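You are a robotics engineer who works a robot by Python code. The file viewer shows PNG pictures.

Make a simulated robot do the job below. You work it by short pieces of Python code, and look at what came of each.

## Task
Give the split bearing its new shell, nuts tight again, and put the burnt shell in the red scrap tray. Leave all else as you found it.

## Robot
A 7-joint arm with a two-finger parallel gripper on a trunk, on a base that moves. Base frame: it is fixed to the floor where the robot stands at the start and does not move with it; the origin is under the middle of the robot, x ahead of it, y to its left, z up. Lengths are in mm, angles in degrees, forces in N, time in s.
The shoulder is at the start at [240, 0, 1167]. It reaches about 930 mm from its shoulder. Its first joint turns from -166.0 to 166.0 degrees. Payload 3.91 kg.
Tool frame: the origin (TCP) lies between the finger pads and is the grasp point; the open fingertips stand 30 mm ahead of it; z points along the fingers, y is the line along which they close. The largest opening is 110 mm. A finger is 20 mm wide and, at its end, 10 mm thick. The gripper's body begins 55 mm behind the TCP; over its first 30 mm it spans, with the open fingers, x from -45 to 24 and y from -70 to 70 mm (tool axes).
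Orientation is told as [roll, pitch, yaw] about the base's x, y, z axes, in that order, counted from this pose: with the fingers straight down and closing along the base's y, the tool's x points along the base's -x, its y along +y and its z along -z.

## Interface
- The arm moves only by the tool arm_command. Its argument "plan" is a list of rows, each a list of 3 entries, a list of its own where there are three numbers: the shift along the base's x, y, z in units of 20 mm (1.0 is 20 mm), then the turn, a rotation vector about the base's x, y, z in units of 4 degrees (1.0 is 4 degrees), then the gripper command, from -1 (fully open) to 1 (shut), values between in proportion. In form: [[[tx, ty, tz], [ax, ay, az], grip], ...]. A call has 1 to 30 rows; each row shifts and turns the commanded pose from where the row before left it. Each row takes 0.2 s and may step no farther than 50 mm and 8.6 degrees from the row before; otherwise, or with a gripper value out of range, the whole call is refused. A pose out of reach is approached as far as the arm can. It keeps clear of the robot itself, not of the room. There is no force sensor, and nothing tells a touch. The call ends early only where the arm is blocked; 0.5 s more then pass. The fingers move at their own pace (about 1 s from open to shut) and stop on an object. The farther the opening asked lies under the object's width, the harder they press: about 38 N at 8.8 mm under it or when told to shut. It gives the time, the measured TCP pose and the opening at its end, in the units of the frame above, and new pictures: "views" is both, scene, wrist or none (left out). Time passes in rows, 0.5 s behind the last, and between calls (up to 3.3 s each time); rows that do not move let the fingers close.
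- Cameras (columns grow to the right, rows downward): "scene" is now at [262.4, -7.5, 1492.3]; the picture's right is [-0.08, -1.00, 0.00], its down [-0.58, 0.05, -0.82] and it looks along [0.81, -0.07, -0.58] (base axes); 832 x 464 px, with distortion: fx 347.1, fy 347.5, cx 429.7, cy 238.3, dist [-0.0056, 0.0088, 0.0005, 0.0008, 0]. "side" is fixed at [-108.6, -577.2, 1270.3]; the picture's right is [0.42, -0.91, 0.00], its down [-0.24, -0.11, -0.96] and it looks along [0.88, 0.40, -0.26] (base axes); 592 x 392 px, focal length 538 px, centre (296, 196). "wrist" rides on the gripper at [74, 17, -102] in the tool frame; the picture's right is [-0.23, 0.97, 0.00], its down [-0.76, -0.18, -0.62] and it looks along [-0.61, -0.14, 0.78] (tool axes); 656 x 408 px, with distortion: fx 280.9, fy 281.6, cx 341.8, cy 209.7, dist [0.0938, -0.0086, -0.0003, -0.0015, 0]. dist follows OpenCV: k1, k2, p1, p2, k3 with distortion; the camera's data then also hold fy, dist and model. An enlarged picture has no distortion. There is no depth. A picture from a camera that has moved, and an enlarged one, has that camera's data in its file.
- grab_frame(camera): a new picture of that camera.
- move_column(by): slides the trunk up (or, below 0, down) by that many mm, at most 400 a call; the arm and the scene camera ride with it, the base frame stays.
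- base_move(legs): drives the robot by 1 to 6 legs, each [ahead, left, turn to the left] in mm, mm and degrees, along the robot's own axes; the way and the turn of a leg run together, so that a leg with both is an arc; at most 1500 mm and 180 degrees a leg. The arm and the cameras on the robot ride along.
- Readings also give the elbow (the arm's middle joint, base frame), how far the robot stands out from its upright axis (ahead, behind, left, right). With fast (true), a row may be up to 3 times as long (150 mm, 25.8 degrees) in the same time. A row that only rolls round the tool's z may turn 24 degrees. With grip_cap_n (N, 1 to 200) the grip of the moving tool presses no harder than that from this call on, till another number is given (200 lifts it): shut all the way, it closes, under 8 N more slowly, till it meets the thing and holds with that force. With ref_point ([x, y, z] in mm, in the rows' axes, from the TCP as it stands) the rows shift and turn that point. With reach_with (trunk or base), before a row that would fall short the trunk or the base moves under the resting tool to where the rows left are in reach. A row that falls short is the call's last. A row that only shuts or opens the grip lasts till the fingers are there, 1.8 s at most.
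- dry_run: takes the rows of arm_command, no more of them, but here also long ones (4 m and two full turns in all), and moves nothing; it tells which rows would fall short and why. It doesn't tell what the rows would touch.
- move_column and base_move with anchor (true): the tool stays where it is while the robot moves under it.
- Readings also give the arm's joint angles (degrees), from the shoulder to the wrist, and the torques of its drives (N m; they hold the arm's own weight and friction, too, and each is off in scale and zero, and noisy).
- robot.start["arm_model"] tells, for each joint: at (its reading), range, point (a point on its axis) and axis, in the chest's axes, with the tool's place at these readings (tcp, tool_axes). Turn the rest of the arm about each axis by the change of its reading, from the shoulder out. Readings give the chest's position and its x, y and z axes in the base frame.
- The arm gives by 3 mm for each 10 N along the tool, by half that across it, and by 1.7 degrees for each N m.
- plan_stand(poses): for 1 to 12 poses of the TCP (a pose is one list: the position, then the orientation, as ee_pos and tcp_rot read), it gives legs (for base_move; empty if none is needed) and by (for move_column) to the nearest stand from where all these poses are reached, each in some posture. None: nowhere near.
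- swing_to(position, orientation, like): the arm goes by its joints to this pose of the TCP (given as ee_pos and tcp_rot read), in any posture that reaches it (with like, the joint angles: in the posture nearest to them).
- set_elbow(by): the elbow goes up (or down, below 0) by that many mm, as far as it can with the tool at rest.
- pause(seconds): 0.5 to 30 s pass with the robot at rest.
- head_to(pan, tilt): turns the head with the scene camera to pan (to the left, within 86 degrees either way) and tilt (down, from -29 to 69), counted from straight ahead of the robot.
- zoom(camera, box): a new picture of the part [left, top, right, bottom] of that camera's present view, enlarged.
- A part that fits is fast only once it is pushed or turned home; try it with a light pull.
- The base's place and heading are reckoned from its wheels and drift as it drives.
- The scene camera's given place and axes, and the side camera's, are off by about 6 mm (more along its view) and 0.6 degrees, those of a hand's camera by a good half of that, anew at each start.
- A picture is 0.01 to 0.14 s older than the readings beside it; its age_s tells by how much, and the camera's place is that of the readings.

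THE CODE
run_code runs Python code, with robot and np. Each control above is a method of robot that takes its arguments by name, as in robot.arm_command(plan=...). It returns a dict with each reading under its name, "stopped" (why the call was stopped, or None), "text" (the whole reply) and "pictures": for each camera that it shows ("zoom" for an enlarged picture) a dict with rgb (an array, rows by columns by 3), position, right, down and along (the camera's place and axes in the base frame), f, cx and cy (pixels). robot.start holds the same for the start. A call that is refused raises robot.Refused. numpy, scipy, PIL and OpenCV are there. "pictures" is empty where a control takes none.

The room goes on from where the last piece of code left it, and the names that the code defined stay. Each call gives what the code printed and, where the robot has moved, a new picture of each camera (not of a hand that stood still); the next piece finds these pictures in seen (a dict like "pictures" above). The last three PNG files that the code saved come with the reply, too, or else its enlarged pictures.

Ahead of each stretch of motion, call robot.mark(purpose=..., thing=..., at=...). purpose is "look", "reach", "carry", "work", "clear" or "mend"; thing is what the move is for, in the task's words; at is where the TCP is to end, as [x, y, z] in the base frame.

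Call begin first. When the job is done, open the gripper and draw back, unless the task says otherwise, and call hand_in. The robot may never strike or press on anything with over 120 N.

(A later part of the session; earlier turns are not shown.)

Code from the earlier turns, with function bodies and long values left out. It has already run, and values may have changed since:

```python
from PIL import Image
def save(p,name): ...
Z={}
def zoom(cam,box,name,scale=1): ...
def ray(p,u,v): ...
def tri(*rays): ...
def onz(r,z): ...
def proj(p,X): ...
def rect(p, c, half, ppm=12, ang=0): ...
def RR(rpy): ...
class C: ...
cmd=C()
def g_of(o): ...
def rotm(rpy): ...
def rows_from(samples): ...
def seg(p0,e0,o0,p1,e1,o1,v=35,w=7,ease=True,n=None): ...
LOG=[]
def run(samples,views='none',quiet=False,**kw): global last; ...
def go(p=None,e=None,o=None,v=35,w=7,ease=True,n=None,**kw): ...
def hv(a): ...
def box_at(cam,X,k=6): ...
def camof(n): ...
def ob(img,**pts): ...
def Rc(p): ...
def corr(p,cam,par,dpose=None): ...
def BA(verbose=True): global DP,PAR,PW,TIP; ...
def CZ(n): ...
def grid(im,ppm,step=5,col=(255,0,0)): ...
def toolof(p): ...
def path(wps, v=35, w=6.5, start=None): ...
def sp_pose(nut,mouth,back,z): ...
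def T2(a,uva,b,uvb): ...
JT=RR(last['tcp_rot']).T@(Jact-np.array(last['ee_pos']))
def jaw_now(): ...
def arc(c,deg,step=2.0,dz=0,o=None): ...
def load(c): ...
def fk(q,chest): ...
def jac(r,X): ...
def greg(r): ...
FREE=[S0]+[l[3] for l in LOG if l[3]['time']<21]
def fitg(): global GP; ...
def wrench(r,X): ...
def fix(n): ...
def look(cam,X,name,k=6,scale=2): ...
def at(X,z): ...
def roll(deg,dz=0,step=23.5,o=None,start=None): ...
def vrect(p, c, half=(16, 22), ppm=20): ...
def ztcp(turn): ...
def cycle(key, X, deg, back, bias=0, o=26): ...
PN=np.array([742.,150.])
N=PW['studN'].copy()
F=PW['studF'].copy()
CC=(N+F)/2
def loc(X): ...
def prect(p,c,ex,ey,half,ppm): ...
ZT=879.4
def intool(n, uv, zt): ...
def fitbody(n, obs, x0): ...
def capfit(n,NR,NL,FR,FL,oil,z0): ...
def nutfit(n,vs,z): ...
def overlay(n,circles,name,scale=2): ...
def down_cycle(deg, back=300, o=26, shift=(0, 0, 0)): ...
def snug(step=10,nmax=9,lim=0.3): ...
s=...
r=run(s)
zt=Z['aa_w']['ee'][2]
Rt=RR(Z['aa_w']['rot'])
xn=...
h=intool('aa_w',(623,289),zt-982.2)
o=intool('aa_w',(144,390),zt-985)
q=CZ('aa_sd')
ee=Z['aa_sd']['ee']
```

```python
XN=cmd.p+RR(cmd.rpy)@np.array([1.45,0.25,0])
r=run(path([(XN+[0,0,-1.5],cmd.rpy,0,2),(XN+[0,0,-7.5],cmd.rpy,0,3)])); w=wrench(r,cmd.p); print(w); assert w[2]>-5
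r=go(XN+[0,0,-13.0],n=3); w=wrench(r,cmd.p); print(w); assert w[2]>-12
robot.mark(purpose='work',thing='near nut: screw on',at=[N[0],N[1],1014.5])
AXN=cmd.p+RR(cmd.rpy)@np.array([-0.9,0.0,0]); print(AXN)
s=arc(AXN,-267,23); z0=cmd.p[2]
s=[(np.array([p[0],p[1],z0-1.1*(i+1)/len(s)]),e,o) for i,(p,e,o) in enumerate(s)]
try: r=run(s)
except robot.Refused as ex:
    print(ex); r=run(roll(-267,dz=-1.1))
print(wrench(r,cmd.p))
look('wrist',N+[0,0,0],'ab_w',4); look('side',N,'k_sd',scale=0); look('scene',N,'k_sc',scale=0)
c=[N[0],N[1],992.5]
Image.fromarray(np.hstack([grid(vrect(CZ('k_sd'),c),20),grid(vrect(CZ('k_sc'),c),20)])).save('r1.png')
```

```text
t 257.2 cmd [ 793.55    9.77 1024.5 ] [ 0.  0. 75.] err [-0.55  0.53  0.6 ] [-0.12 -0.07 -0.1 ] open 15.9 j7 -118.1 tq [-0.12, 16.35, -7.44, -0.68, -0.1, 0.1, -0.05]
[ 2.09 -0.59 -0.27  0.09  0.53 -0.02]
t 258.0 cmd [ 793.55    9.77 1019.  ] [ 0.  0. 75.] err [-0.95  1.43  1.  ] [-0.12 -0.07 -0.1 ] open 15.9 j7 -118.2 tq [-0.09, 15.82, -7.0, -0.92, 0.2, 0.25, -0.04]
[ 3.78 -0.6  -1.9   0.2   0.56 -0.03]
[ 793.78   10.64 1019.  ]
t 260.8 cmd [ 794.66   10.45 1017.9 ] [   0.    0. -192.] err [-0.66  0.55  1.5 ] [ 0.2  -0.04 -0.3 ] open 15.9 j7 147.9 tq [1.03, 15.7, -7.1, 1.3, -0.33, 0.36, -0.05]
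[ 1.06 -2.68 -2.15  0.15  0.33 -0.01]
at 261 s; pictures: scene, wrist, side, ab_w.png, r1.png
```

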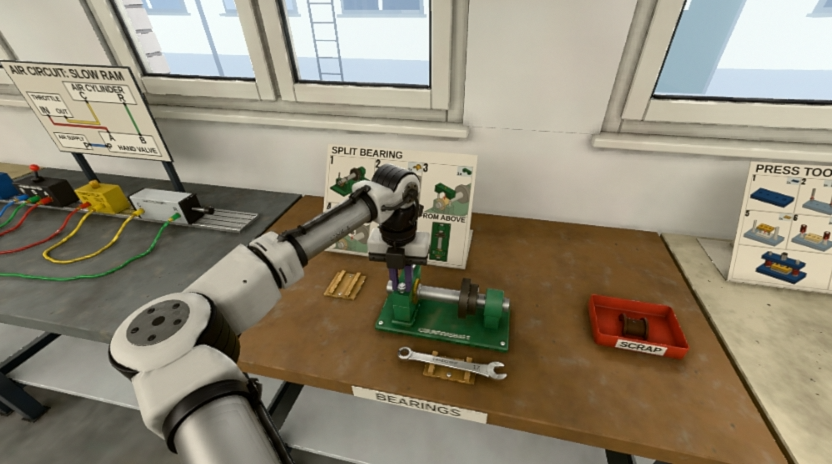

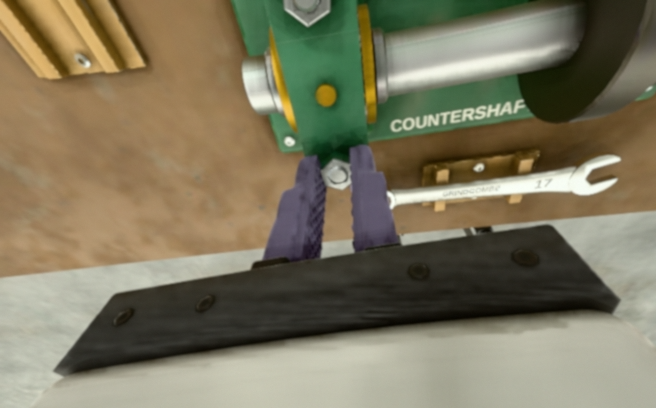

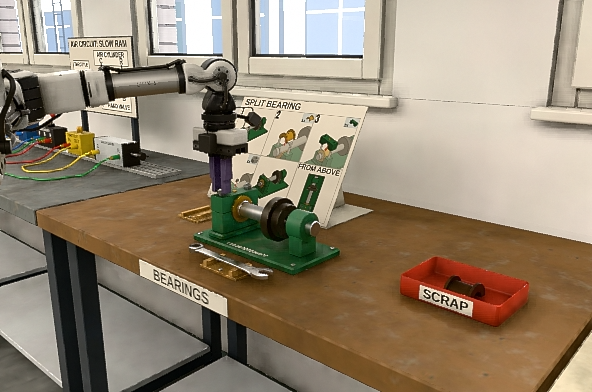

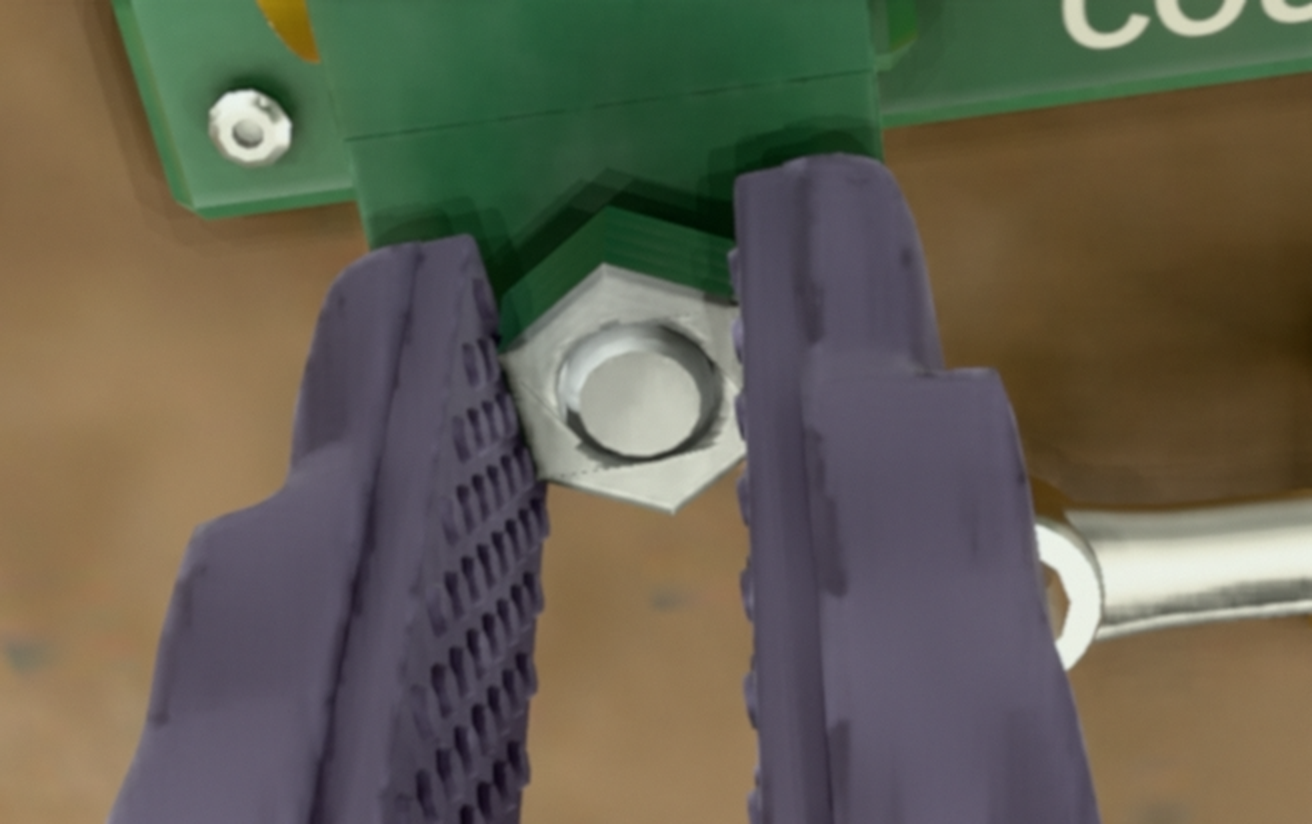

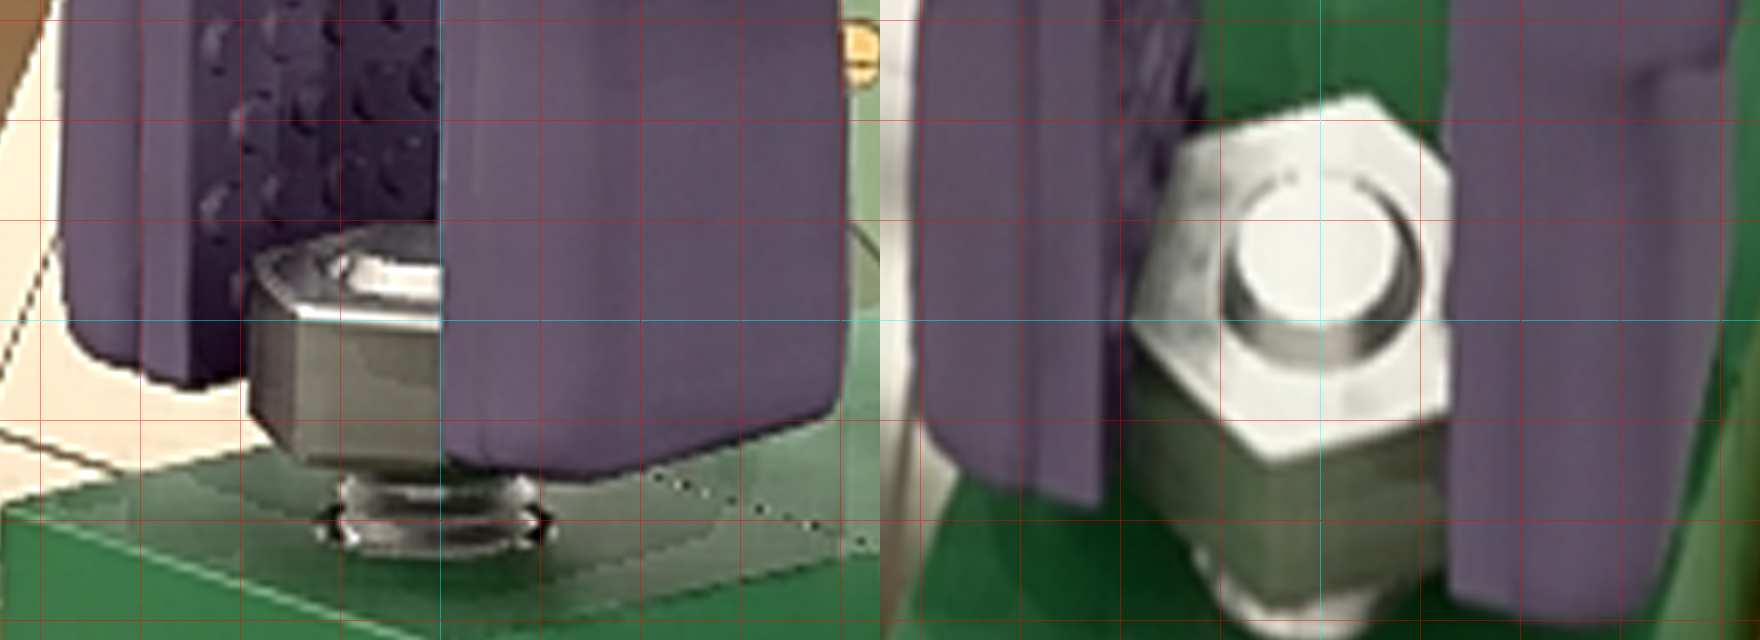

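```python
r=down_cycle(300,shift=np.array([793.9,11.0,cmd.p[2]+0.5])-cmd.p)
r=down_cycle(300); r=down_cycle(300)
r=down_cycle(235)
r=snug(10,6,0.33)
look('wrist',N+[0,0,-4],'ab_w',4); look('side',N,'k_sd',scale=0); look('scene',N,'k_sc',scale=0)
Image.fromarray(np.vstack([np.hstack([grid(vrect(CZ('k_sd'),c),20),grid(vrect(CZ('k_sc'),c),20)]),np.hstack([grid(vrect(CZ('sd1'),c),20),grid(vrect(CZ('sc1'),c),20)])])).save('r1.png')
```

```text
t 268.1 cmd [ 793.9    11.   1017.15] -192.0 err [ 0.45 -0.    1.95] yaw 167.5 open 15.9 tq7 -0.11 w [ 0.4  -0.83 -2.81  0.07  0.11  0.05]
t 275.4 cmd [ 793.9   11.  1015.9] -192.0 err [ 1.25 -1.    0.9 ] yaw 167.6 open 15.9 tq7 -0.02 w [-0.7  -0.44  0.27  0.32  0.74 -0.04]
t 282.7 cmd [ 793.9    11.   1014.65] -192.0 err [ 0.25 -0.6  -0.05] yaw 167.8 open 15.9 tq7 -0.1 w [ 5.49 -3.34  0.5   0.08  0.41  0.04]
t 289.4 cmd [ 793.9    11.   1013.67] -127.0 err [-0.15 -0.8   0.03] yaw -127.2 open 15.9 tq7 -0.12 w [-0.51 -0.41  0.02  0.15 -0.28  0.06]
-137.0 lag -0.2 tq 0.08 open 15.9
-147.0 lag -0.1 tq 0.11 open 15.7
-157.0 lag 0.1 tq -0.01 open 16.1
-167.0 lag 0.0 tq 0.10 open 16.1
-177.0 lag 0.4 tq 0.31 open 16.1
-187.0 lag 0.7 tq 0.48 open 16.3
at 293 s; pictures: scene, wrist, side, ab_w.png, r1.png
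```

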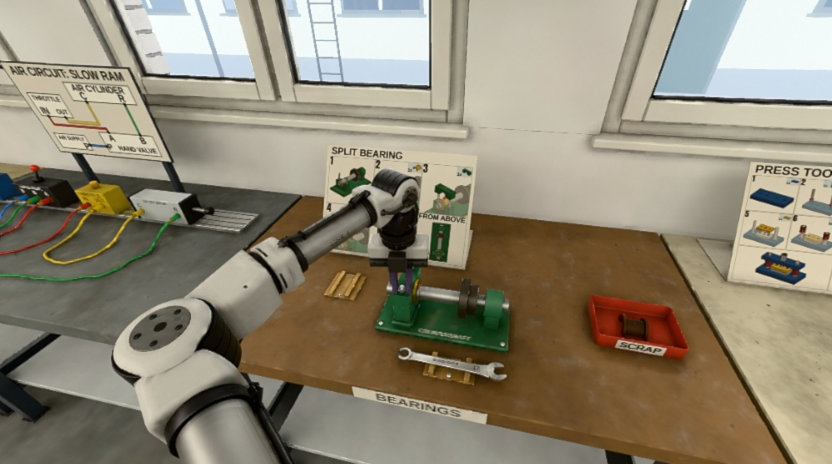

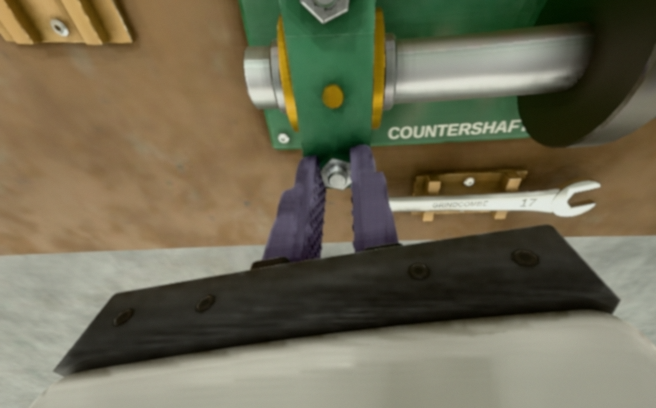

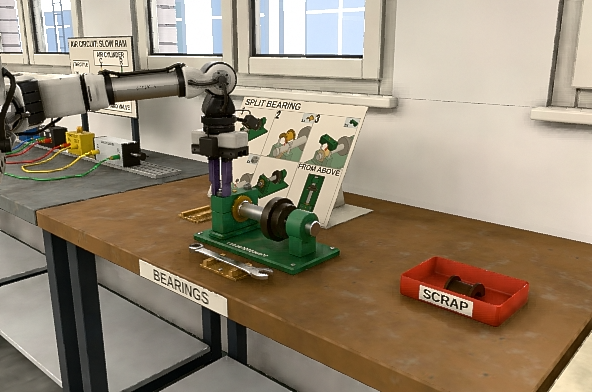

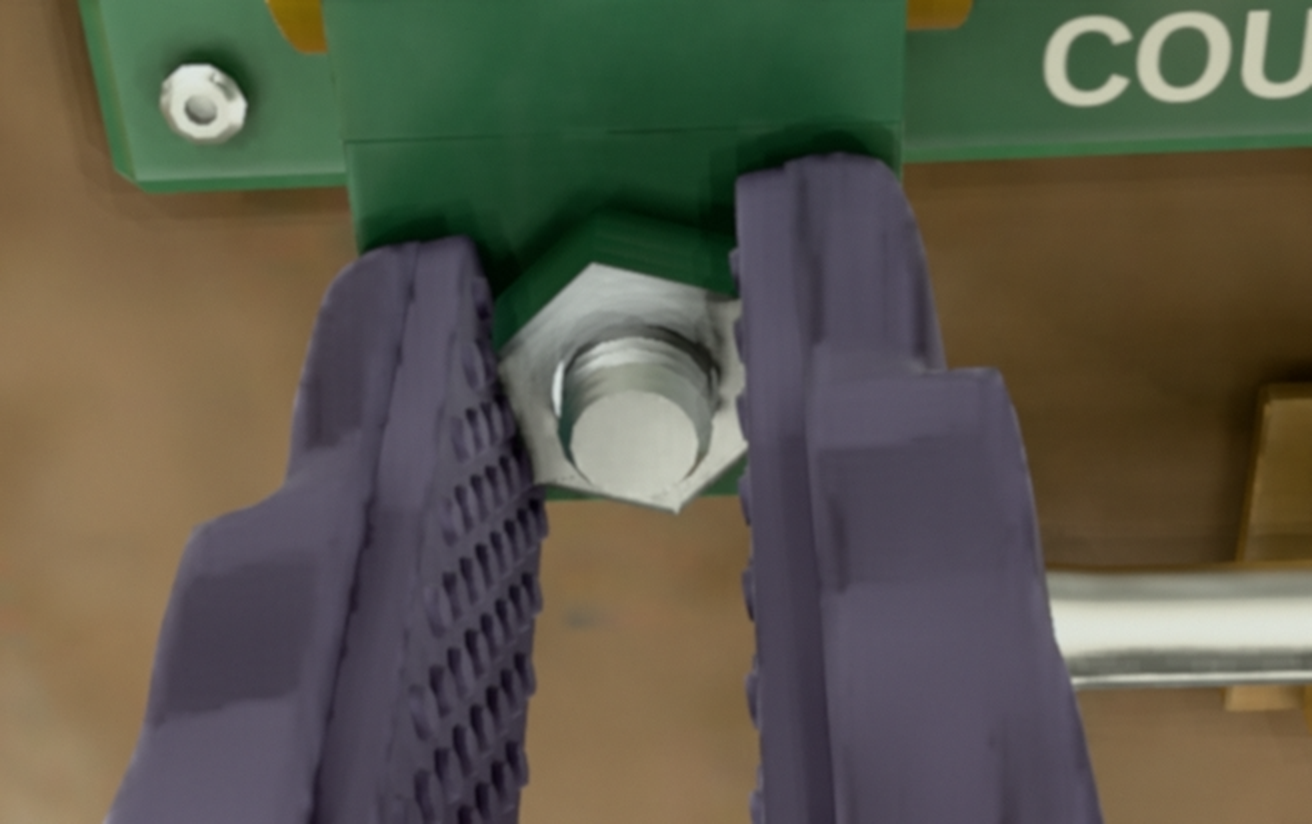

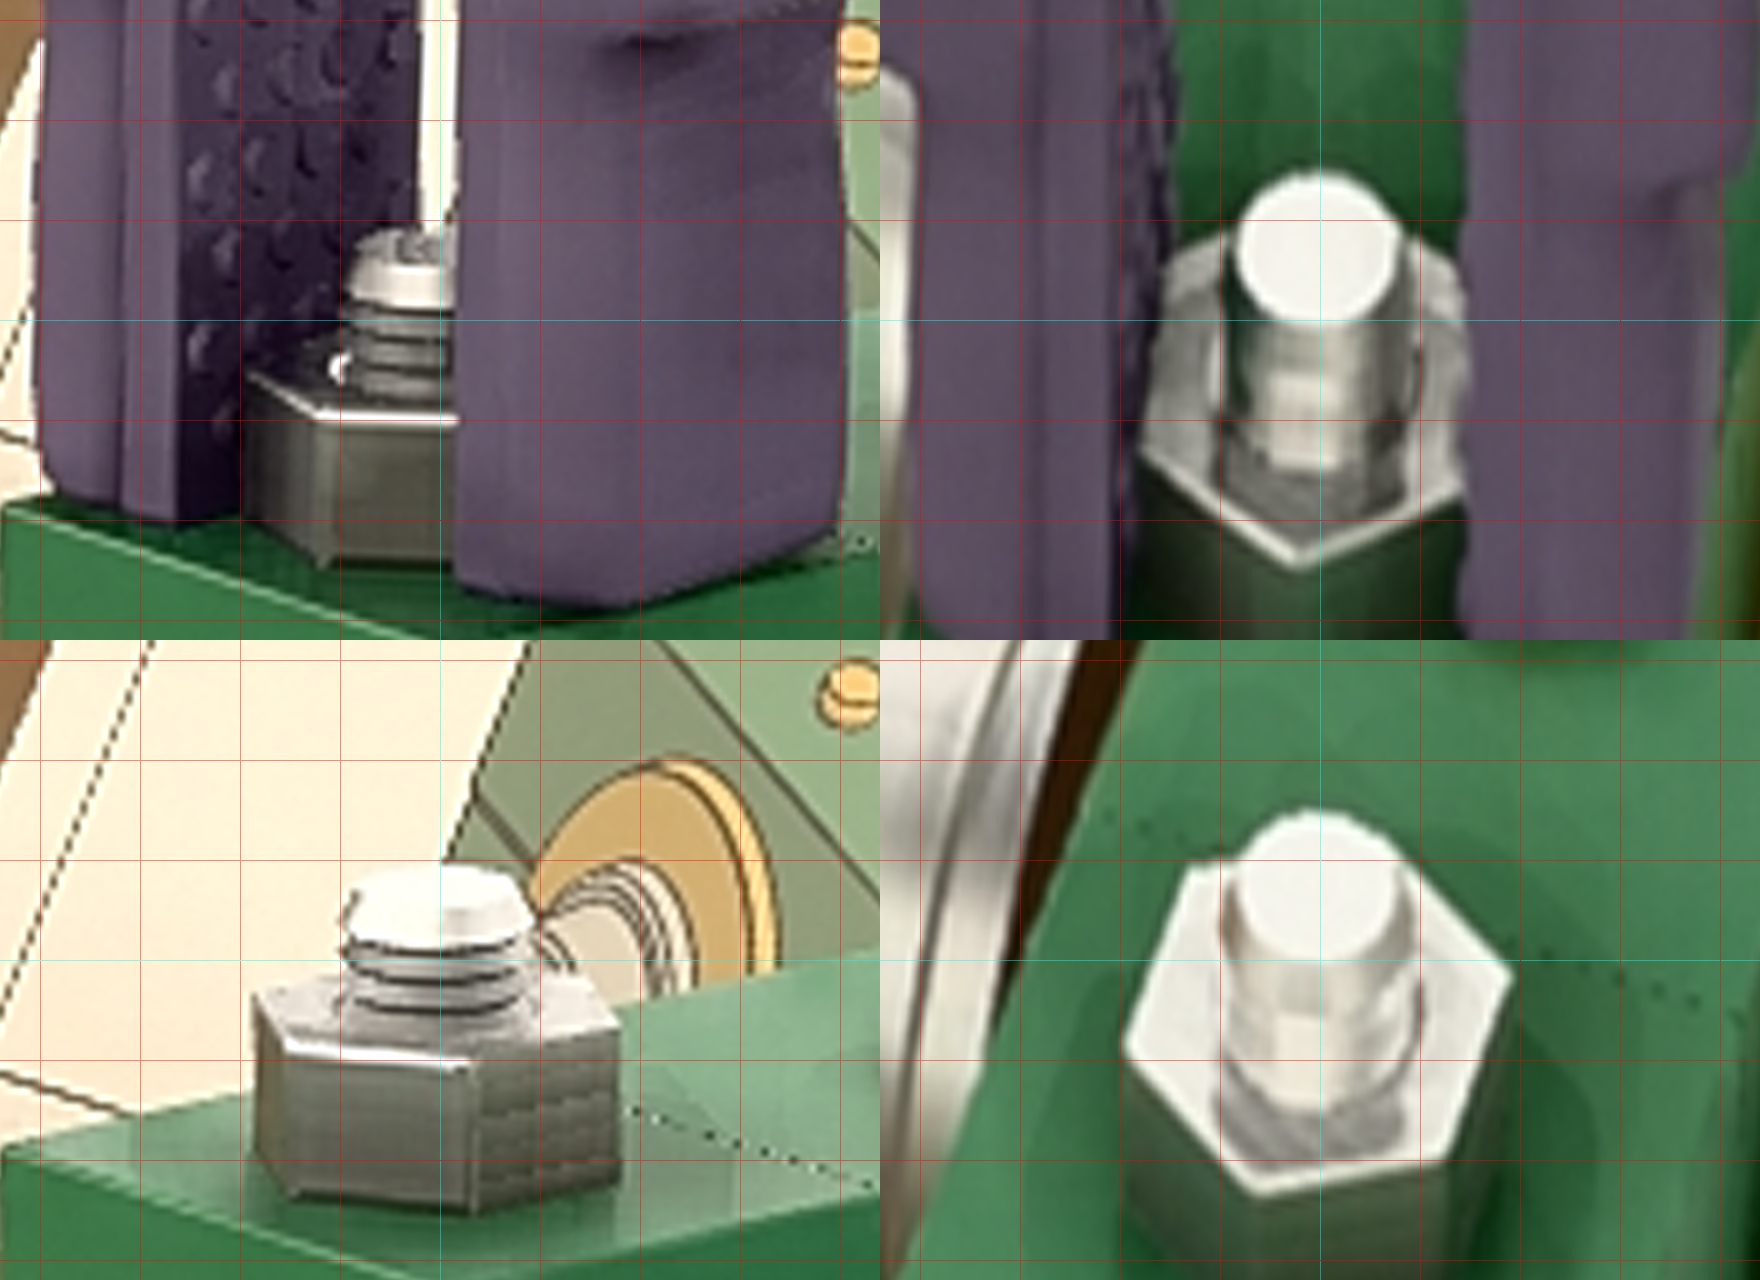

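```python
for i,(p,e,o,r) in enumerate(LOG[:48]):
    print(i,r['time'],np.round(p,1),np.round(e,1),round(o,1),'|',r['ee_pos'],r['tcp_rot'],r['opening'],r['joint angles'][6],r['joint torques'][6])
a=robot.grab_frame(camera='scene')['pictures']['scene']; Image.fromarray(a['rgb']).resize((1664,928),Image.LANCZOS).save('sc.png')
look('scene',[672,-73,900],'sp0',k=3)
look('wrist',F,'f0',k=4)
```

```text
0 4.7 [675.  -69.4 965. ] [   0.     0.  -106.8] 40.0 | [673.8, -69.0, 966.3] [0.0, -0.1, -107.0] 40.0 40.1 -0.07
1 6.0 [674.9 -64.6 921.5] [   0.     0.  -107.2] 34.0 | [674.9, -64.0, 920.9] [-0.1, -0.1, -106.9] 34.2 40.2 -0.03
2 7.0 [674.9 -64.6 921.5] [   0.     0.  -107.2] 0.0 | [675.0, -63.9, 920.7] [-0.1, -0.1, -106.9] 16.7 40.3 -0.07
3 9.6 [ 788.6  144.  1011.1] [  0.    0.  -92.1] 0.0 | [787.7, 144.2, 1011.9] [-0.1, -0.1, -92.3] 0.1 63.6 -0.1
4 12.2 [672.9 -71.8 921. ] [   0.     0.  -108.3] 32.0 | [673.0, -71.3, 921.1] [0.1, -0.1, -108.2] 31.1 40.3 -0.01
5 13.0 [672.9 -71.8 921. ] [   0.     0.  -108.3] 0.0 | [673.0, -71.2, 921.1] [0.1, -0.1, -108.1] 17.2 40.3 -0.05
6 13.9 [672.9 -71.8 926. ] [   0.     0.  -108.3] 0.0 | [672.2, -71.5, 924.7] [0.0, 0.0, -108.2] 17.2 40.4 -0.05
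7 17.2 [672.9 -71.8 954. ] [   0.     0.  -108.3] 0.0 | [671.8, -70.7, 952.0] [0.0, 0.0, -108.2] 17.2 40.6 -0.1
8 20.4 [ 787.5  134.1 1010.7] [  0.    0.  -92.1] 0.0 | [787.6, 135.0, 1009.4] [0.1, -0.2, -92.1] 17.2 62.1 -0.11
9 22.3 [ 795.7  107.6 1012.3] [  0.    0.  -92.1] 0.0 | [794.6, 108.7, 1011.2] [0.0, 0.1, -92.1] 17.2 59.6 -0.17
10 24.0 [ 775.7  106.1 1011.5] [  0.    0.  -80.1] 0.0 | [775.3, 105.8, 1010.7] [0.0, 0.1, -80.3] 17.2 45.4 -0.22
11 26.0 [ 731.    84.9 1011.1] [  0.    0.  -50.1] 0.0 | [730.3, 85.0, 1010.3] [0.0, 0.1, -50.4] 17.2 9.1 -0.39
12 29.3 [ 861.1  112.5 1011.8] [  0.    0.  -92.1] 0.0 | [861.0, 111.9, 1011.0] [-0.3, -0.1, -92.0] 17.2 67.9 -0.09
13 31.2 [ 865.8   86.1 1011.6] [  0.    0.  -92.1] 0.0 | [865.5, 87.1, 1009.9] [0.1, -0.1, -92.3] 17.0 65.9 -0.22
14 31.7 [ 861.7   86.1 1011.6] [  0.    0.  -89.6] 0.0 | [862.0, 88.0, 1010.4] [0.2, -0.1, -90.2] 17.0 63.1 -0.31
15 32.1 [ 857.5   86.  1011.6] [  0.    0.  -87.1] 0.0 | [858.4, 87.7, 1010.4] [0.0, 0.3, -87.5] 17.3 60.0 -0.31
16 32.6 [ 853.3   85.6 1011.6] [  0.    0.  -84.6] 0.0 | [852.8, 87.5, 1010.2] [0.3, 0.0, -84.8] 17.3 56.3 -0.15
17 33.3 [ 849.2   85.1 1011.6] [  0.    0.  -82.1] 0.0 | [847.4, 85.9, 1011.2] [0.0, -0.1, -82.2] 17.3 53.1 -0.13
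18 35.0 [ 810.5   70.2 1011.6] [  0.    0.  -57.1] 0.0 | [809.0, 70.8, 1011.1] [-0.3, 0.0, -57.2] 17.3 22.1 -0.24
19 39.7 [672.  -73.6 921.6] [   0.     0.  -107.3] 0.0 | [671.4, -72.3, 920.3] [0.0, -0.1, -107.4] 17.3 39.4 -0.07
20 40.4 [672.  -73.6 921.6] [   0.     0.  -107.3] 30.0 | [672.3, -72.4, 919.6] [0.0, 0.0, -107.4] 30.0 39.3 -0.02
21 43.1 [ 793.5   11.8 1031. ] [   0.     0.  -156.8] 30.0 | [792.2, 12.4, 1029.7] [0.0, 0.0, -156.9] 30.0 113.0 -0.06
22 44.2 [ 794.    11.3 1015. ] [   0.     0.  -156.8] 27.0 | [794.5, 13.4, 1014.5] [0.0, 0.0, -156.9] 26.6 112.9 -0.06
23 44.8 [ 794.    11.3 1015. ] [   0.     0.  -156.8] 0.0 | [794.8, 12.9, 1014.5] [0.0, -0.1, -156.9] 16.1 113.0 -0.14
24 47.7 [ 794.    11.3 1016.2] [  0.    0.  123.2] 0.0 | [792.9, 11.7, 1015.2] [0.2, 0.1, 123.1] 16.1 -164.2 -0.12
25 48.2 [ 794.    11.3 1016.2] [  0.    0.  123.2] 27.0 | [793.7, 13.9, 1016.0] [0.2, 0.2, 123.3] 27.0 -164.2 -0.02
26 51.3 [ 794.    11.3 1016.2] [   0.     0.  -176.8] 27.0 | [792.6, 12.0, 1016.8] [-0.1, -0.1, -177.1] 27.0 133.0 -0.11
27 58.2 [ 794.    11.3 1017.5] [   0.     0.  -191.8] 26 | [794.0, 11.4, 1015.4] [0.0, -0.1, 167.7] 26.1 148.1 -0.12
28 65.1 [ 794.    11.3 1018.8] [   0.     0.  -191.8] 26 | [794.4, 11.5, 1017.3] [-0.3, 0.1, 167.7] 26.1 148.1 -0.09
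29 72.0 [ 794.    11.3 1020. ] [   0.     0.  -191.8] 26 | [792.7, 12.6, 1020.5] [-0.3, 0.0, 167.7] 26.1 147.9 -0.11
30 79.3 [ 794.    11.3 1021.3] [   0.     0.  -191.8] 26 | [793.8, 11.9, 1019.5] [-0.3, 0.0, 167.8] 26.1 148.1 -0.11
31 86.2 [ 794.    11.3 1022.5] [   0.     0.  -191.8] 26 | [793.8, 12.2, 1022.0] [-0.2, 0.1, 167.7] 26.1 148.0 -0.12
32 93.1 [ 794.    11.3 1023.8] [   0.     0.  -191.8] 26 | [794.3, 12.0, 1024.8] [-0.2, 0.0, 167.7] 26.1 148.0 -0.1
33 94.0 [ 794.    11.3 1020.7] [   0.     0.  -191.8] 0.0 | [793.2, 11.2, 1020.4] [-0.1, -0.2, 168.1] 16.0 147.8 -0.08
34 94.7 [ 794.    11.3 1023.7] [   0.     0.  -191.8] 0.0 | [793.8, 12.8, 1023.1] [-0.1, -0.2, 168.1] 16.0 147.8 -0.04
35 97.4 [742.4 149.3 912.8] [   0.    0. -165.] 0.0 | [741.7, 150.3, 911.9] [-0.1, -0.1, -165.0] 16.0 132.6 -0.07
36 98.2 [742.4 149.3 912.8] [   0.    0. -165.] 28.0 | [741.6, 150.2, 912.0] [0.0, -0.1, -165.0] 28.2 132.6 -0.06
37 101.0 [ 865.1  -10.  1031. ] [   0.     0.  -162.9] 27.0 | [865.3, -9.2, 1028.5] [-0.1, -0.3, -162.9] 27.2 126.8 -0.03
38 102.0 [ 865.   -10.1 1015. ] [   0.     0.  -162.9] 26.0 | [865.5, -8.5, 1014.2] [-0.1, -0.3, -162.9] 27.2 126.6 -0.08
39 108.6 [ 865.   -10.1 1016.3] [   0.     0.  -187.9] 26 | [866.0, -9.1, 1015.7] [-0.1, 0.1, 171.8] 25.9 151.8 -0.09
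40 115.4 [ 865.   -10.1 1017.5] [   0.     0.  -187.9] 26 | [866.2, -9.1, 1017.6] [-0.2, 0.1, 171.9] 25.9 151.7 -0.07
41 122.3 [ 865.   -10.1 1018.8] [   0.     0.  -187.9] 26 | [864.1, -10.2, 1017.5] [0.0, 0.1, 171.6] 25.9 151.7 -0.11
42 129.6 [ 865.   -10.1 1020. ] [   0.     0.  -187.9] 26 | [865.1, -8.5, 1019.4] [-0.2, -0.1, 171.6] 25.9 151.9 -0.08
43 133.3 [ 865.   -10.1 1021.2] [ 0.   0.  82.1] 0.0 | [864.9, -10.0, 1020.8] [-0.2, 0.3, 82.1] 16.2 -118.1 -0.06
44 134.2 [ 865.   -10.1 1024.2] [ 0.   0.  82.1] 0.0 | [865.6, -10.8, 1023.8] [-0.1, 0.3, 82.0] 16.2 -117.8 0.0
45 137.3 [757.4 204.3 912.9] [ 0.  0. 75.] 0.0 | [756.9, 204.0, 912.0] [0.2, 0.0, 74.9] 16.2 -98.6 -0.09
46 138.1 [757.4 204.3 912.9] [ 0.  0. 75.] 28.0 | [756.8, 203.9, 912.2] [0.2, 0.0, 74.9] 28.1 -98.6 -0.06
47 140.6 [ 829.5    0.5 1023. ] [ 0.   0.  73.3] 110.0 | [831.2, 1.6, 1021.9] [0.0, -0.1, 73.4] 110.2 -113.6 -0.03
at 293 s; pictures: sc.png, sp0.png, f0.png
```

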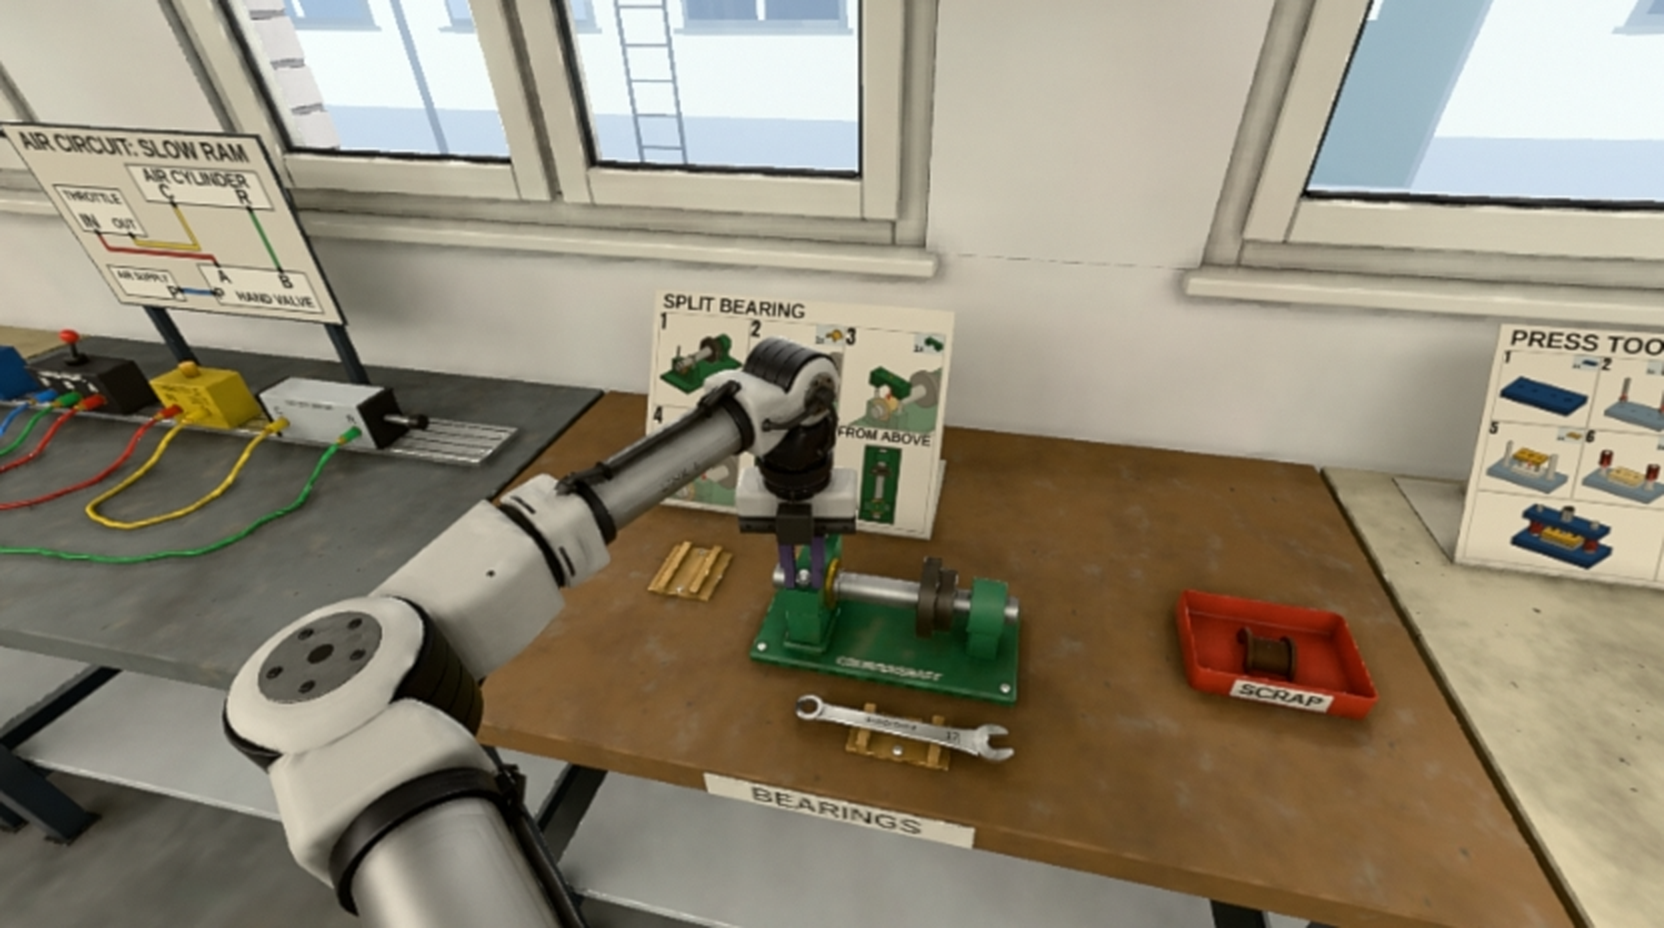

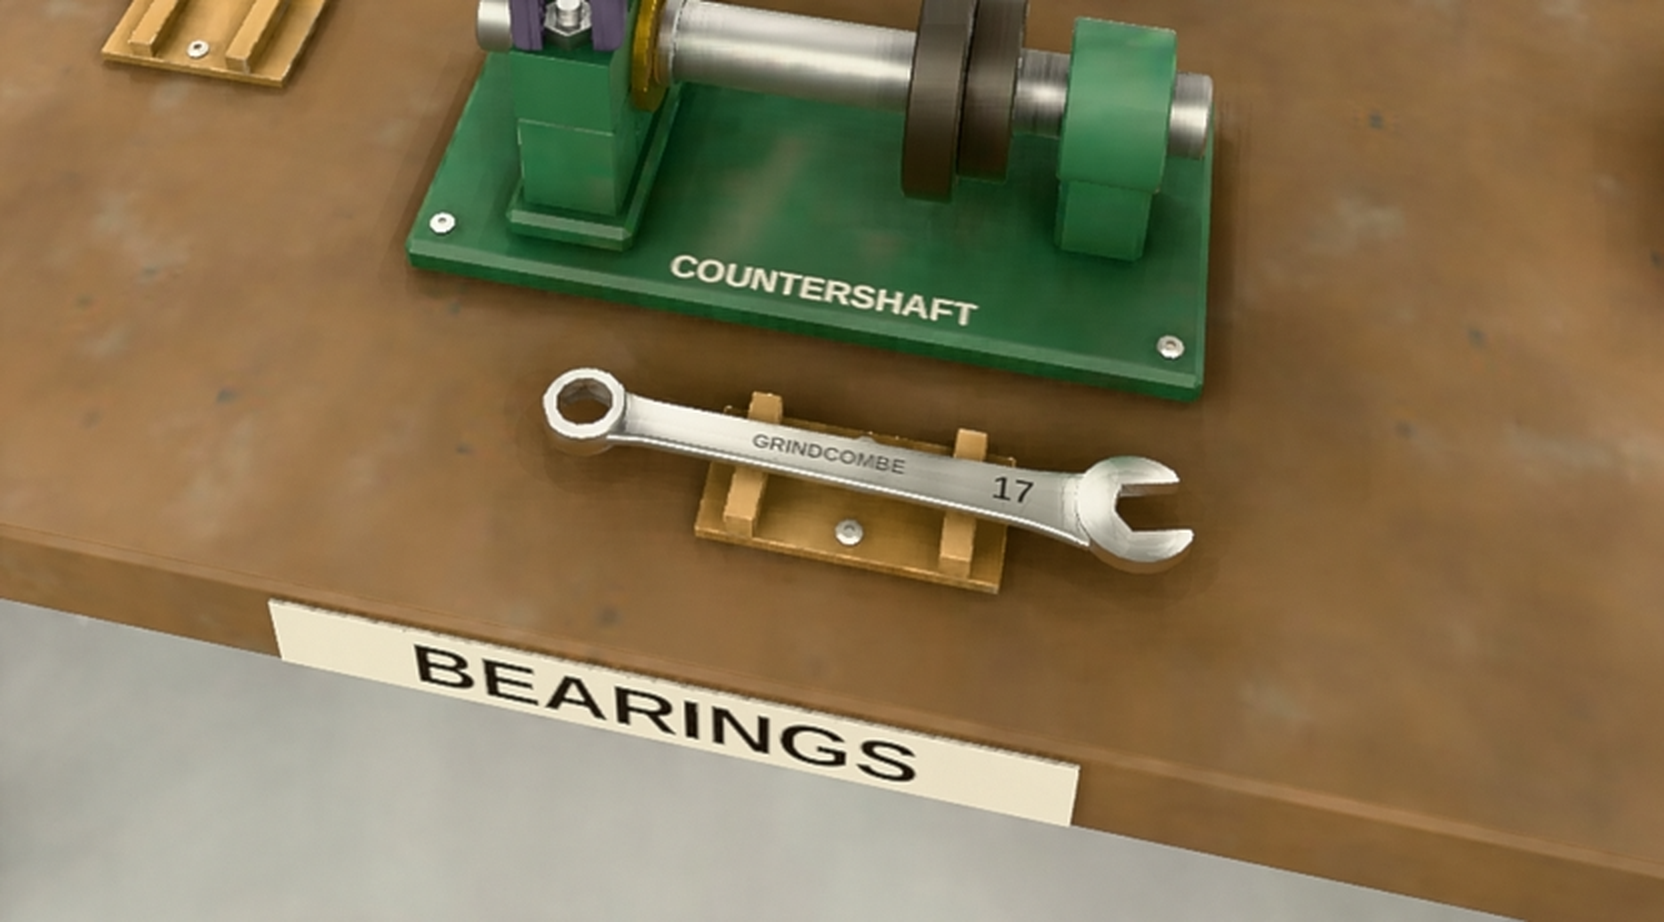

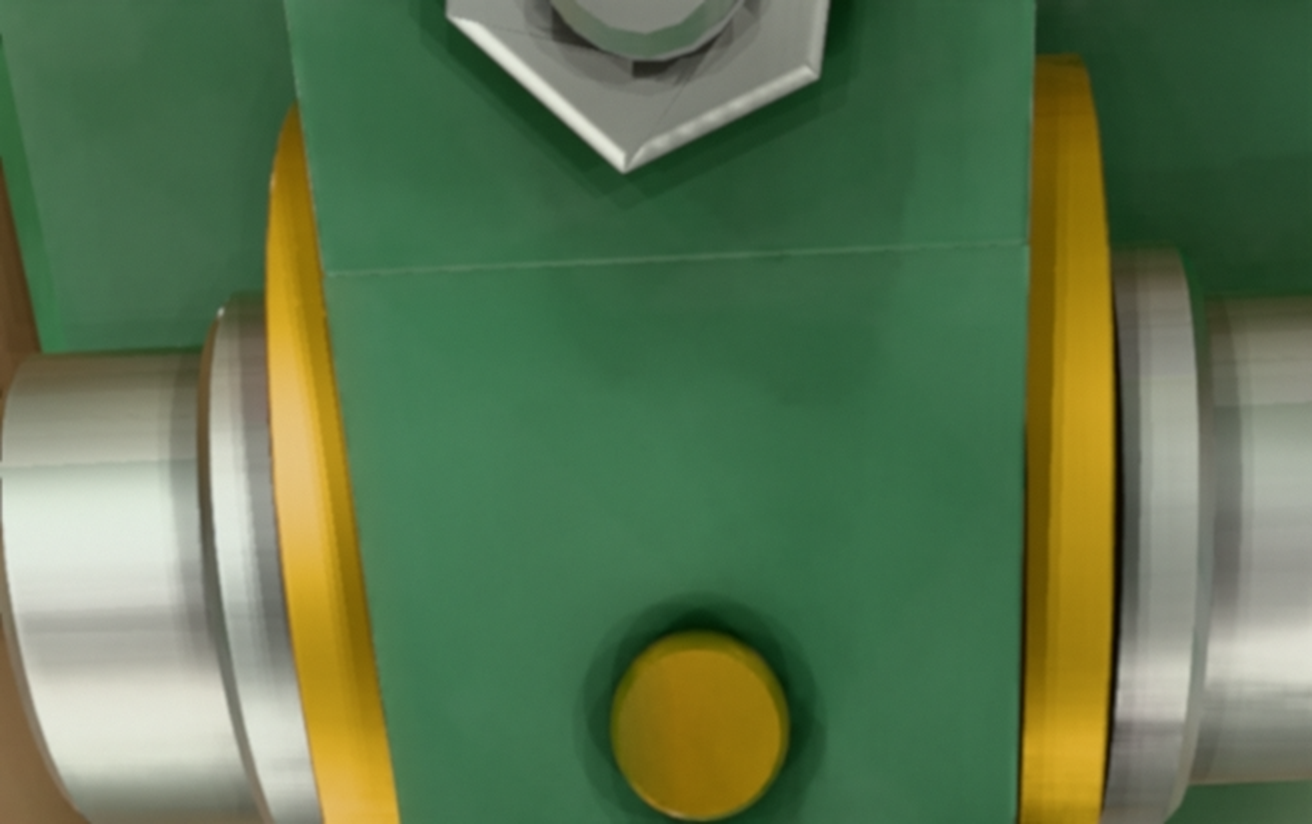

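```python
print(list(Z.keys()))
c=np.array([671.5,-72.6,899.5])
im=rect(CZ('sp0'),c,(30,120),6.5,-107.3+90); im=grid(im,6.5,10); Image.fromarray(im).save('a.png')
GS=np.array([672,-73.6,921.6]); YS=-107.3
print(np.array([671.4,-72.3,920.3])+RR([0,0,-107.4])@JT)
```

```text
['sc1', 'sd1', 'card1', 'sc2', 'sd2', 'sd3', 'scg', 'w0a', 'sc3', 'sc4', 'a_sc', 'a_sd', 'a_w', 'b_sc', 'b_sd', 'b_w', 'c_sc', 'c_sd', 'd_sc', 'd_sd', 'e_sc', 'e_sd', 'e_w', 'f_sc', 'f_sd', 'f_w', 'g_sc', 'g_sd', 'h_sc', 'h_sd', 'i_sd', 'i_sc', 'j_sd', 'j_w', 'j_w2', 'j_sc', 'k_sd', 'k_w', 'k_sc', 'refN', 'l_sd', 'l_w', 'nutN_w', 'm_sd', 'm_w', 'm_sc', 'refF', 'nutF_w', 'n_sd', 'n_w', 'refC0', 'refC', 'o_sd', 'o_sc', 'o_sd2', 'o_sc3', 'p_sc', 'p_w', 'p_sd', 'p_w2', 'refS0', 'q_sd', 'refS', 'tray_sd', 't_sc', 't_w', 'u_w', 'u_sd', 'v_w', 'v_sd', 'w_w', 'w_sc', 'w_sd', 'x_sc', 'x_sd', 'x_w', 'y_sc', 'y_sd', 'y_w', 'z_sc', 'z_sd', 'z_w', 'aa_sc', 'aa_sd', 'aa_w', 'ab_w', 'ac_w0', 'ac_w1', 'ac_w2', 'Fsnug_w', 'ad_sc', 'sp0', 'f0']
[ 643.87 -164.34  896.56]
at 293 s; pictures: a.png
```

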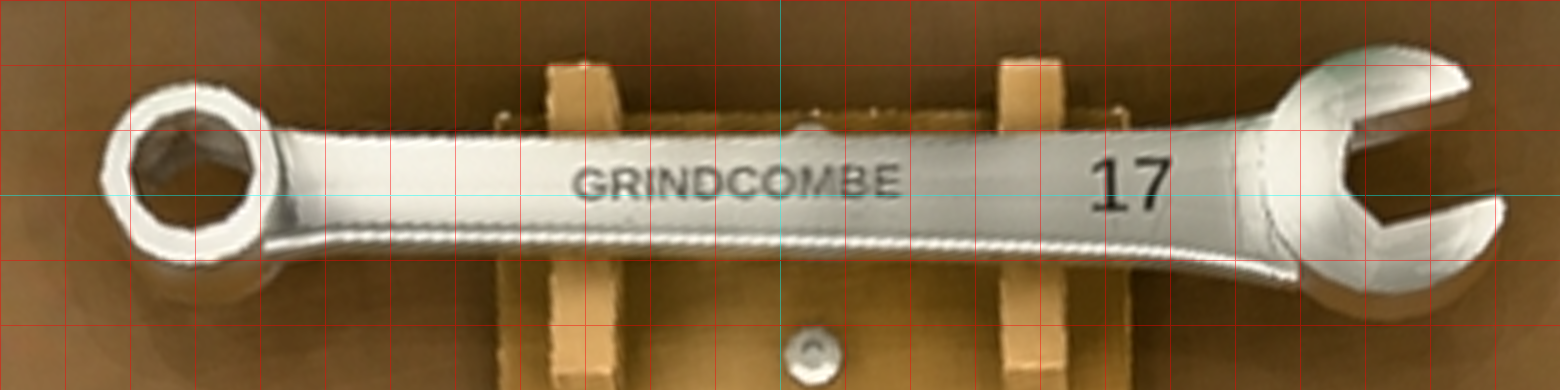

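```python
robot.mark(purpose='clear',thing='near nut',at=[793.9,11.0,1036])
go(o=28,n=1)
look('wrist',[N[0],N[1],990.4],'Nsnug_w',k=6); look('scene',[N[0],N[1],990.4],'Nsnug_sc',k=6,scale=0)
im1=rect(CZ('Nsnug_w'),[N[0],N[1],990.4],(16,16),25,0); im2=rect(CZ('Nsnug_sc'),[N[0],N[1],990.4],(16,16),25,0)
Image.fromarray(np.hstack([grid(im1,25),grid(im2,25)])).save('a.png')
robot.mark(purpose='reach',thing='spanner',at=[671.5,-72.6,920.5])
S=path([([793.9,11,1036],[0,0,-187],28,14),([740,-22,1034],[0,0,-150],30),([684,-64,1000],[0,0,-117],32),(GS+[0.3,0,40],[0,0,YS],32,25),(GS+[0,0,12],[0,0,YS],32,14),(GS+[0,0,-0.3],[0,0,YS],32,7)])
for s in S: print(np.round(s[0],1),np.round(s[1],1),round(s[2]))
```

```text
t 294.3 cmd [ 793.9    11.   1013.42] [   0.    0. -187.] err [-0.4  -0.2  -0.72] [-0.01 -0.1  -0.  ] open 28.2 j7 142.6 tq [-0.55, 17.42, -7.56, 0.97, 0.02, 0.1, -0.03]
[ 793.9   11.  1025.6] [   0.    0. -187.] 28
[ 793.9   11.  1035.3] [   0.    0. -187.] 28
[ 792.9   10.4 1036. ] [   0.     0.  -186.3] 28
[ 788.1    7.6 1035.9] [   0.     0.  -182.9] 28
[ 779.9    2.8 1035.7] [   0.     0.  -177.1] 29
[ 769.1   -3.7 1035.3] [   0.     0.  -169.5] 29
[ 756.8  -11.2 1034.9] [   0.     0.  -161.2] 29
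[ 744.8  -18.8 1034.3] [   0.     0.  -153.1] 30
[ 733.9  -26.2 1033.2] [   0.     0.  -146.3] 30
[ 722.2  -34.6 1029.5] [   0.     0.  -139.5] 31
[ 709.9  -43.8 1023.3] [   0.     0.  -132.8] 31
[ 698.3  -52.8 1015. ] [   0.     0.  -126.2] 32
[ 688.   -60.8 1005.1] [   0.     0.  -119.8] 32
[679.3 -67.9 990.2] [   0.     0.  -113.2] 32
[672.6 -73.4 965.4] [   0.     0.  -107.5] 32
[672.1 -73.6 949.8] [   0.     0.  -107.3] 32
[672.  -73.6 938.2] [   0.     0.  -107.3] 32
[672.  -73.6 930.4] [   0.     0.  -107.3] 32
[672.  -73.6 924.7] [   0.     0.  -107.3] 32
[672.  -73.6 921.3] [   0.     0.  -107.3] 32
at 294 s; pictures: scene, wrist, side, Nsnug_w.png, a.png
```

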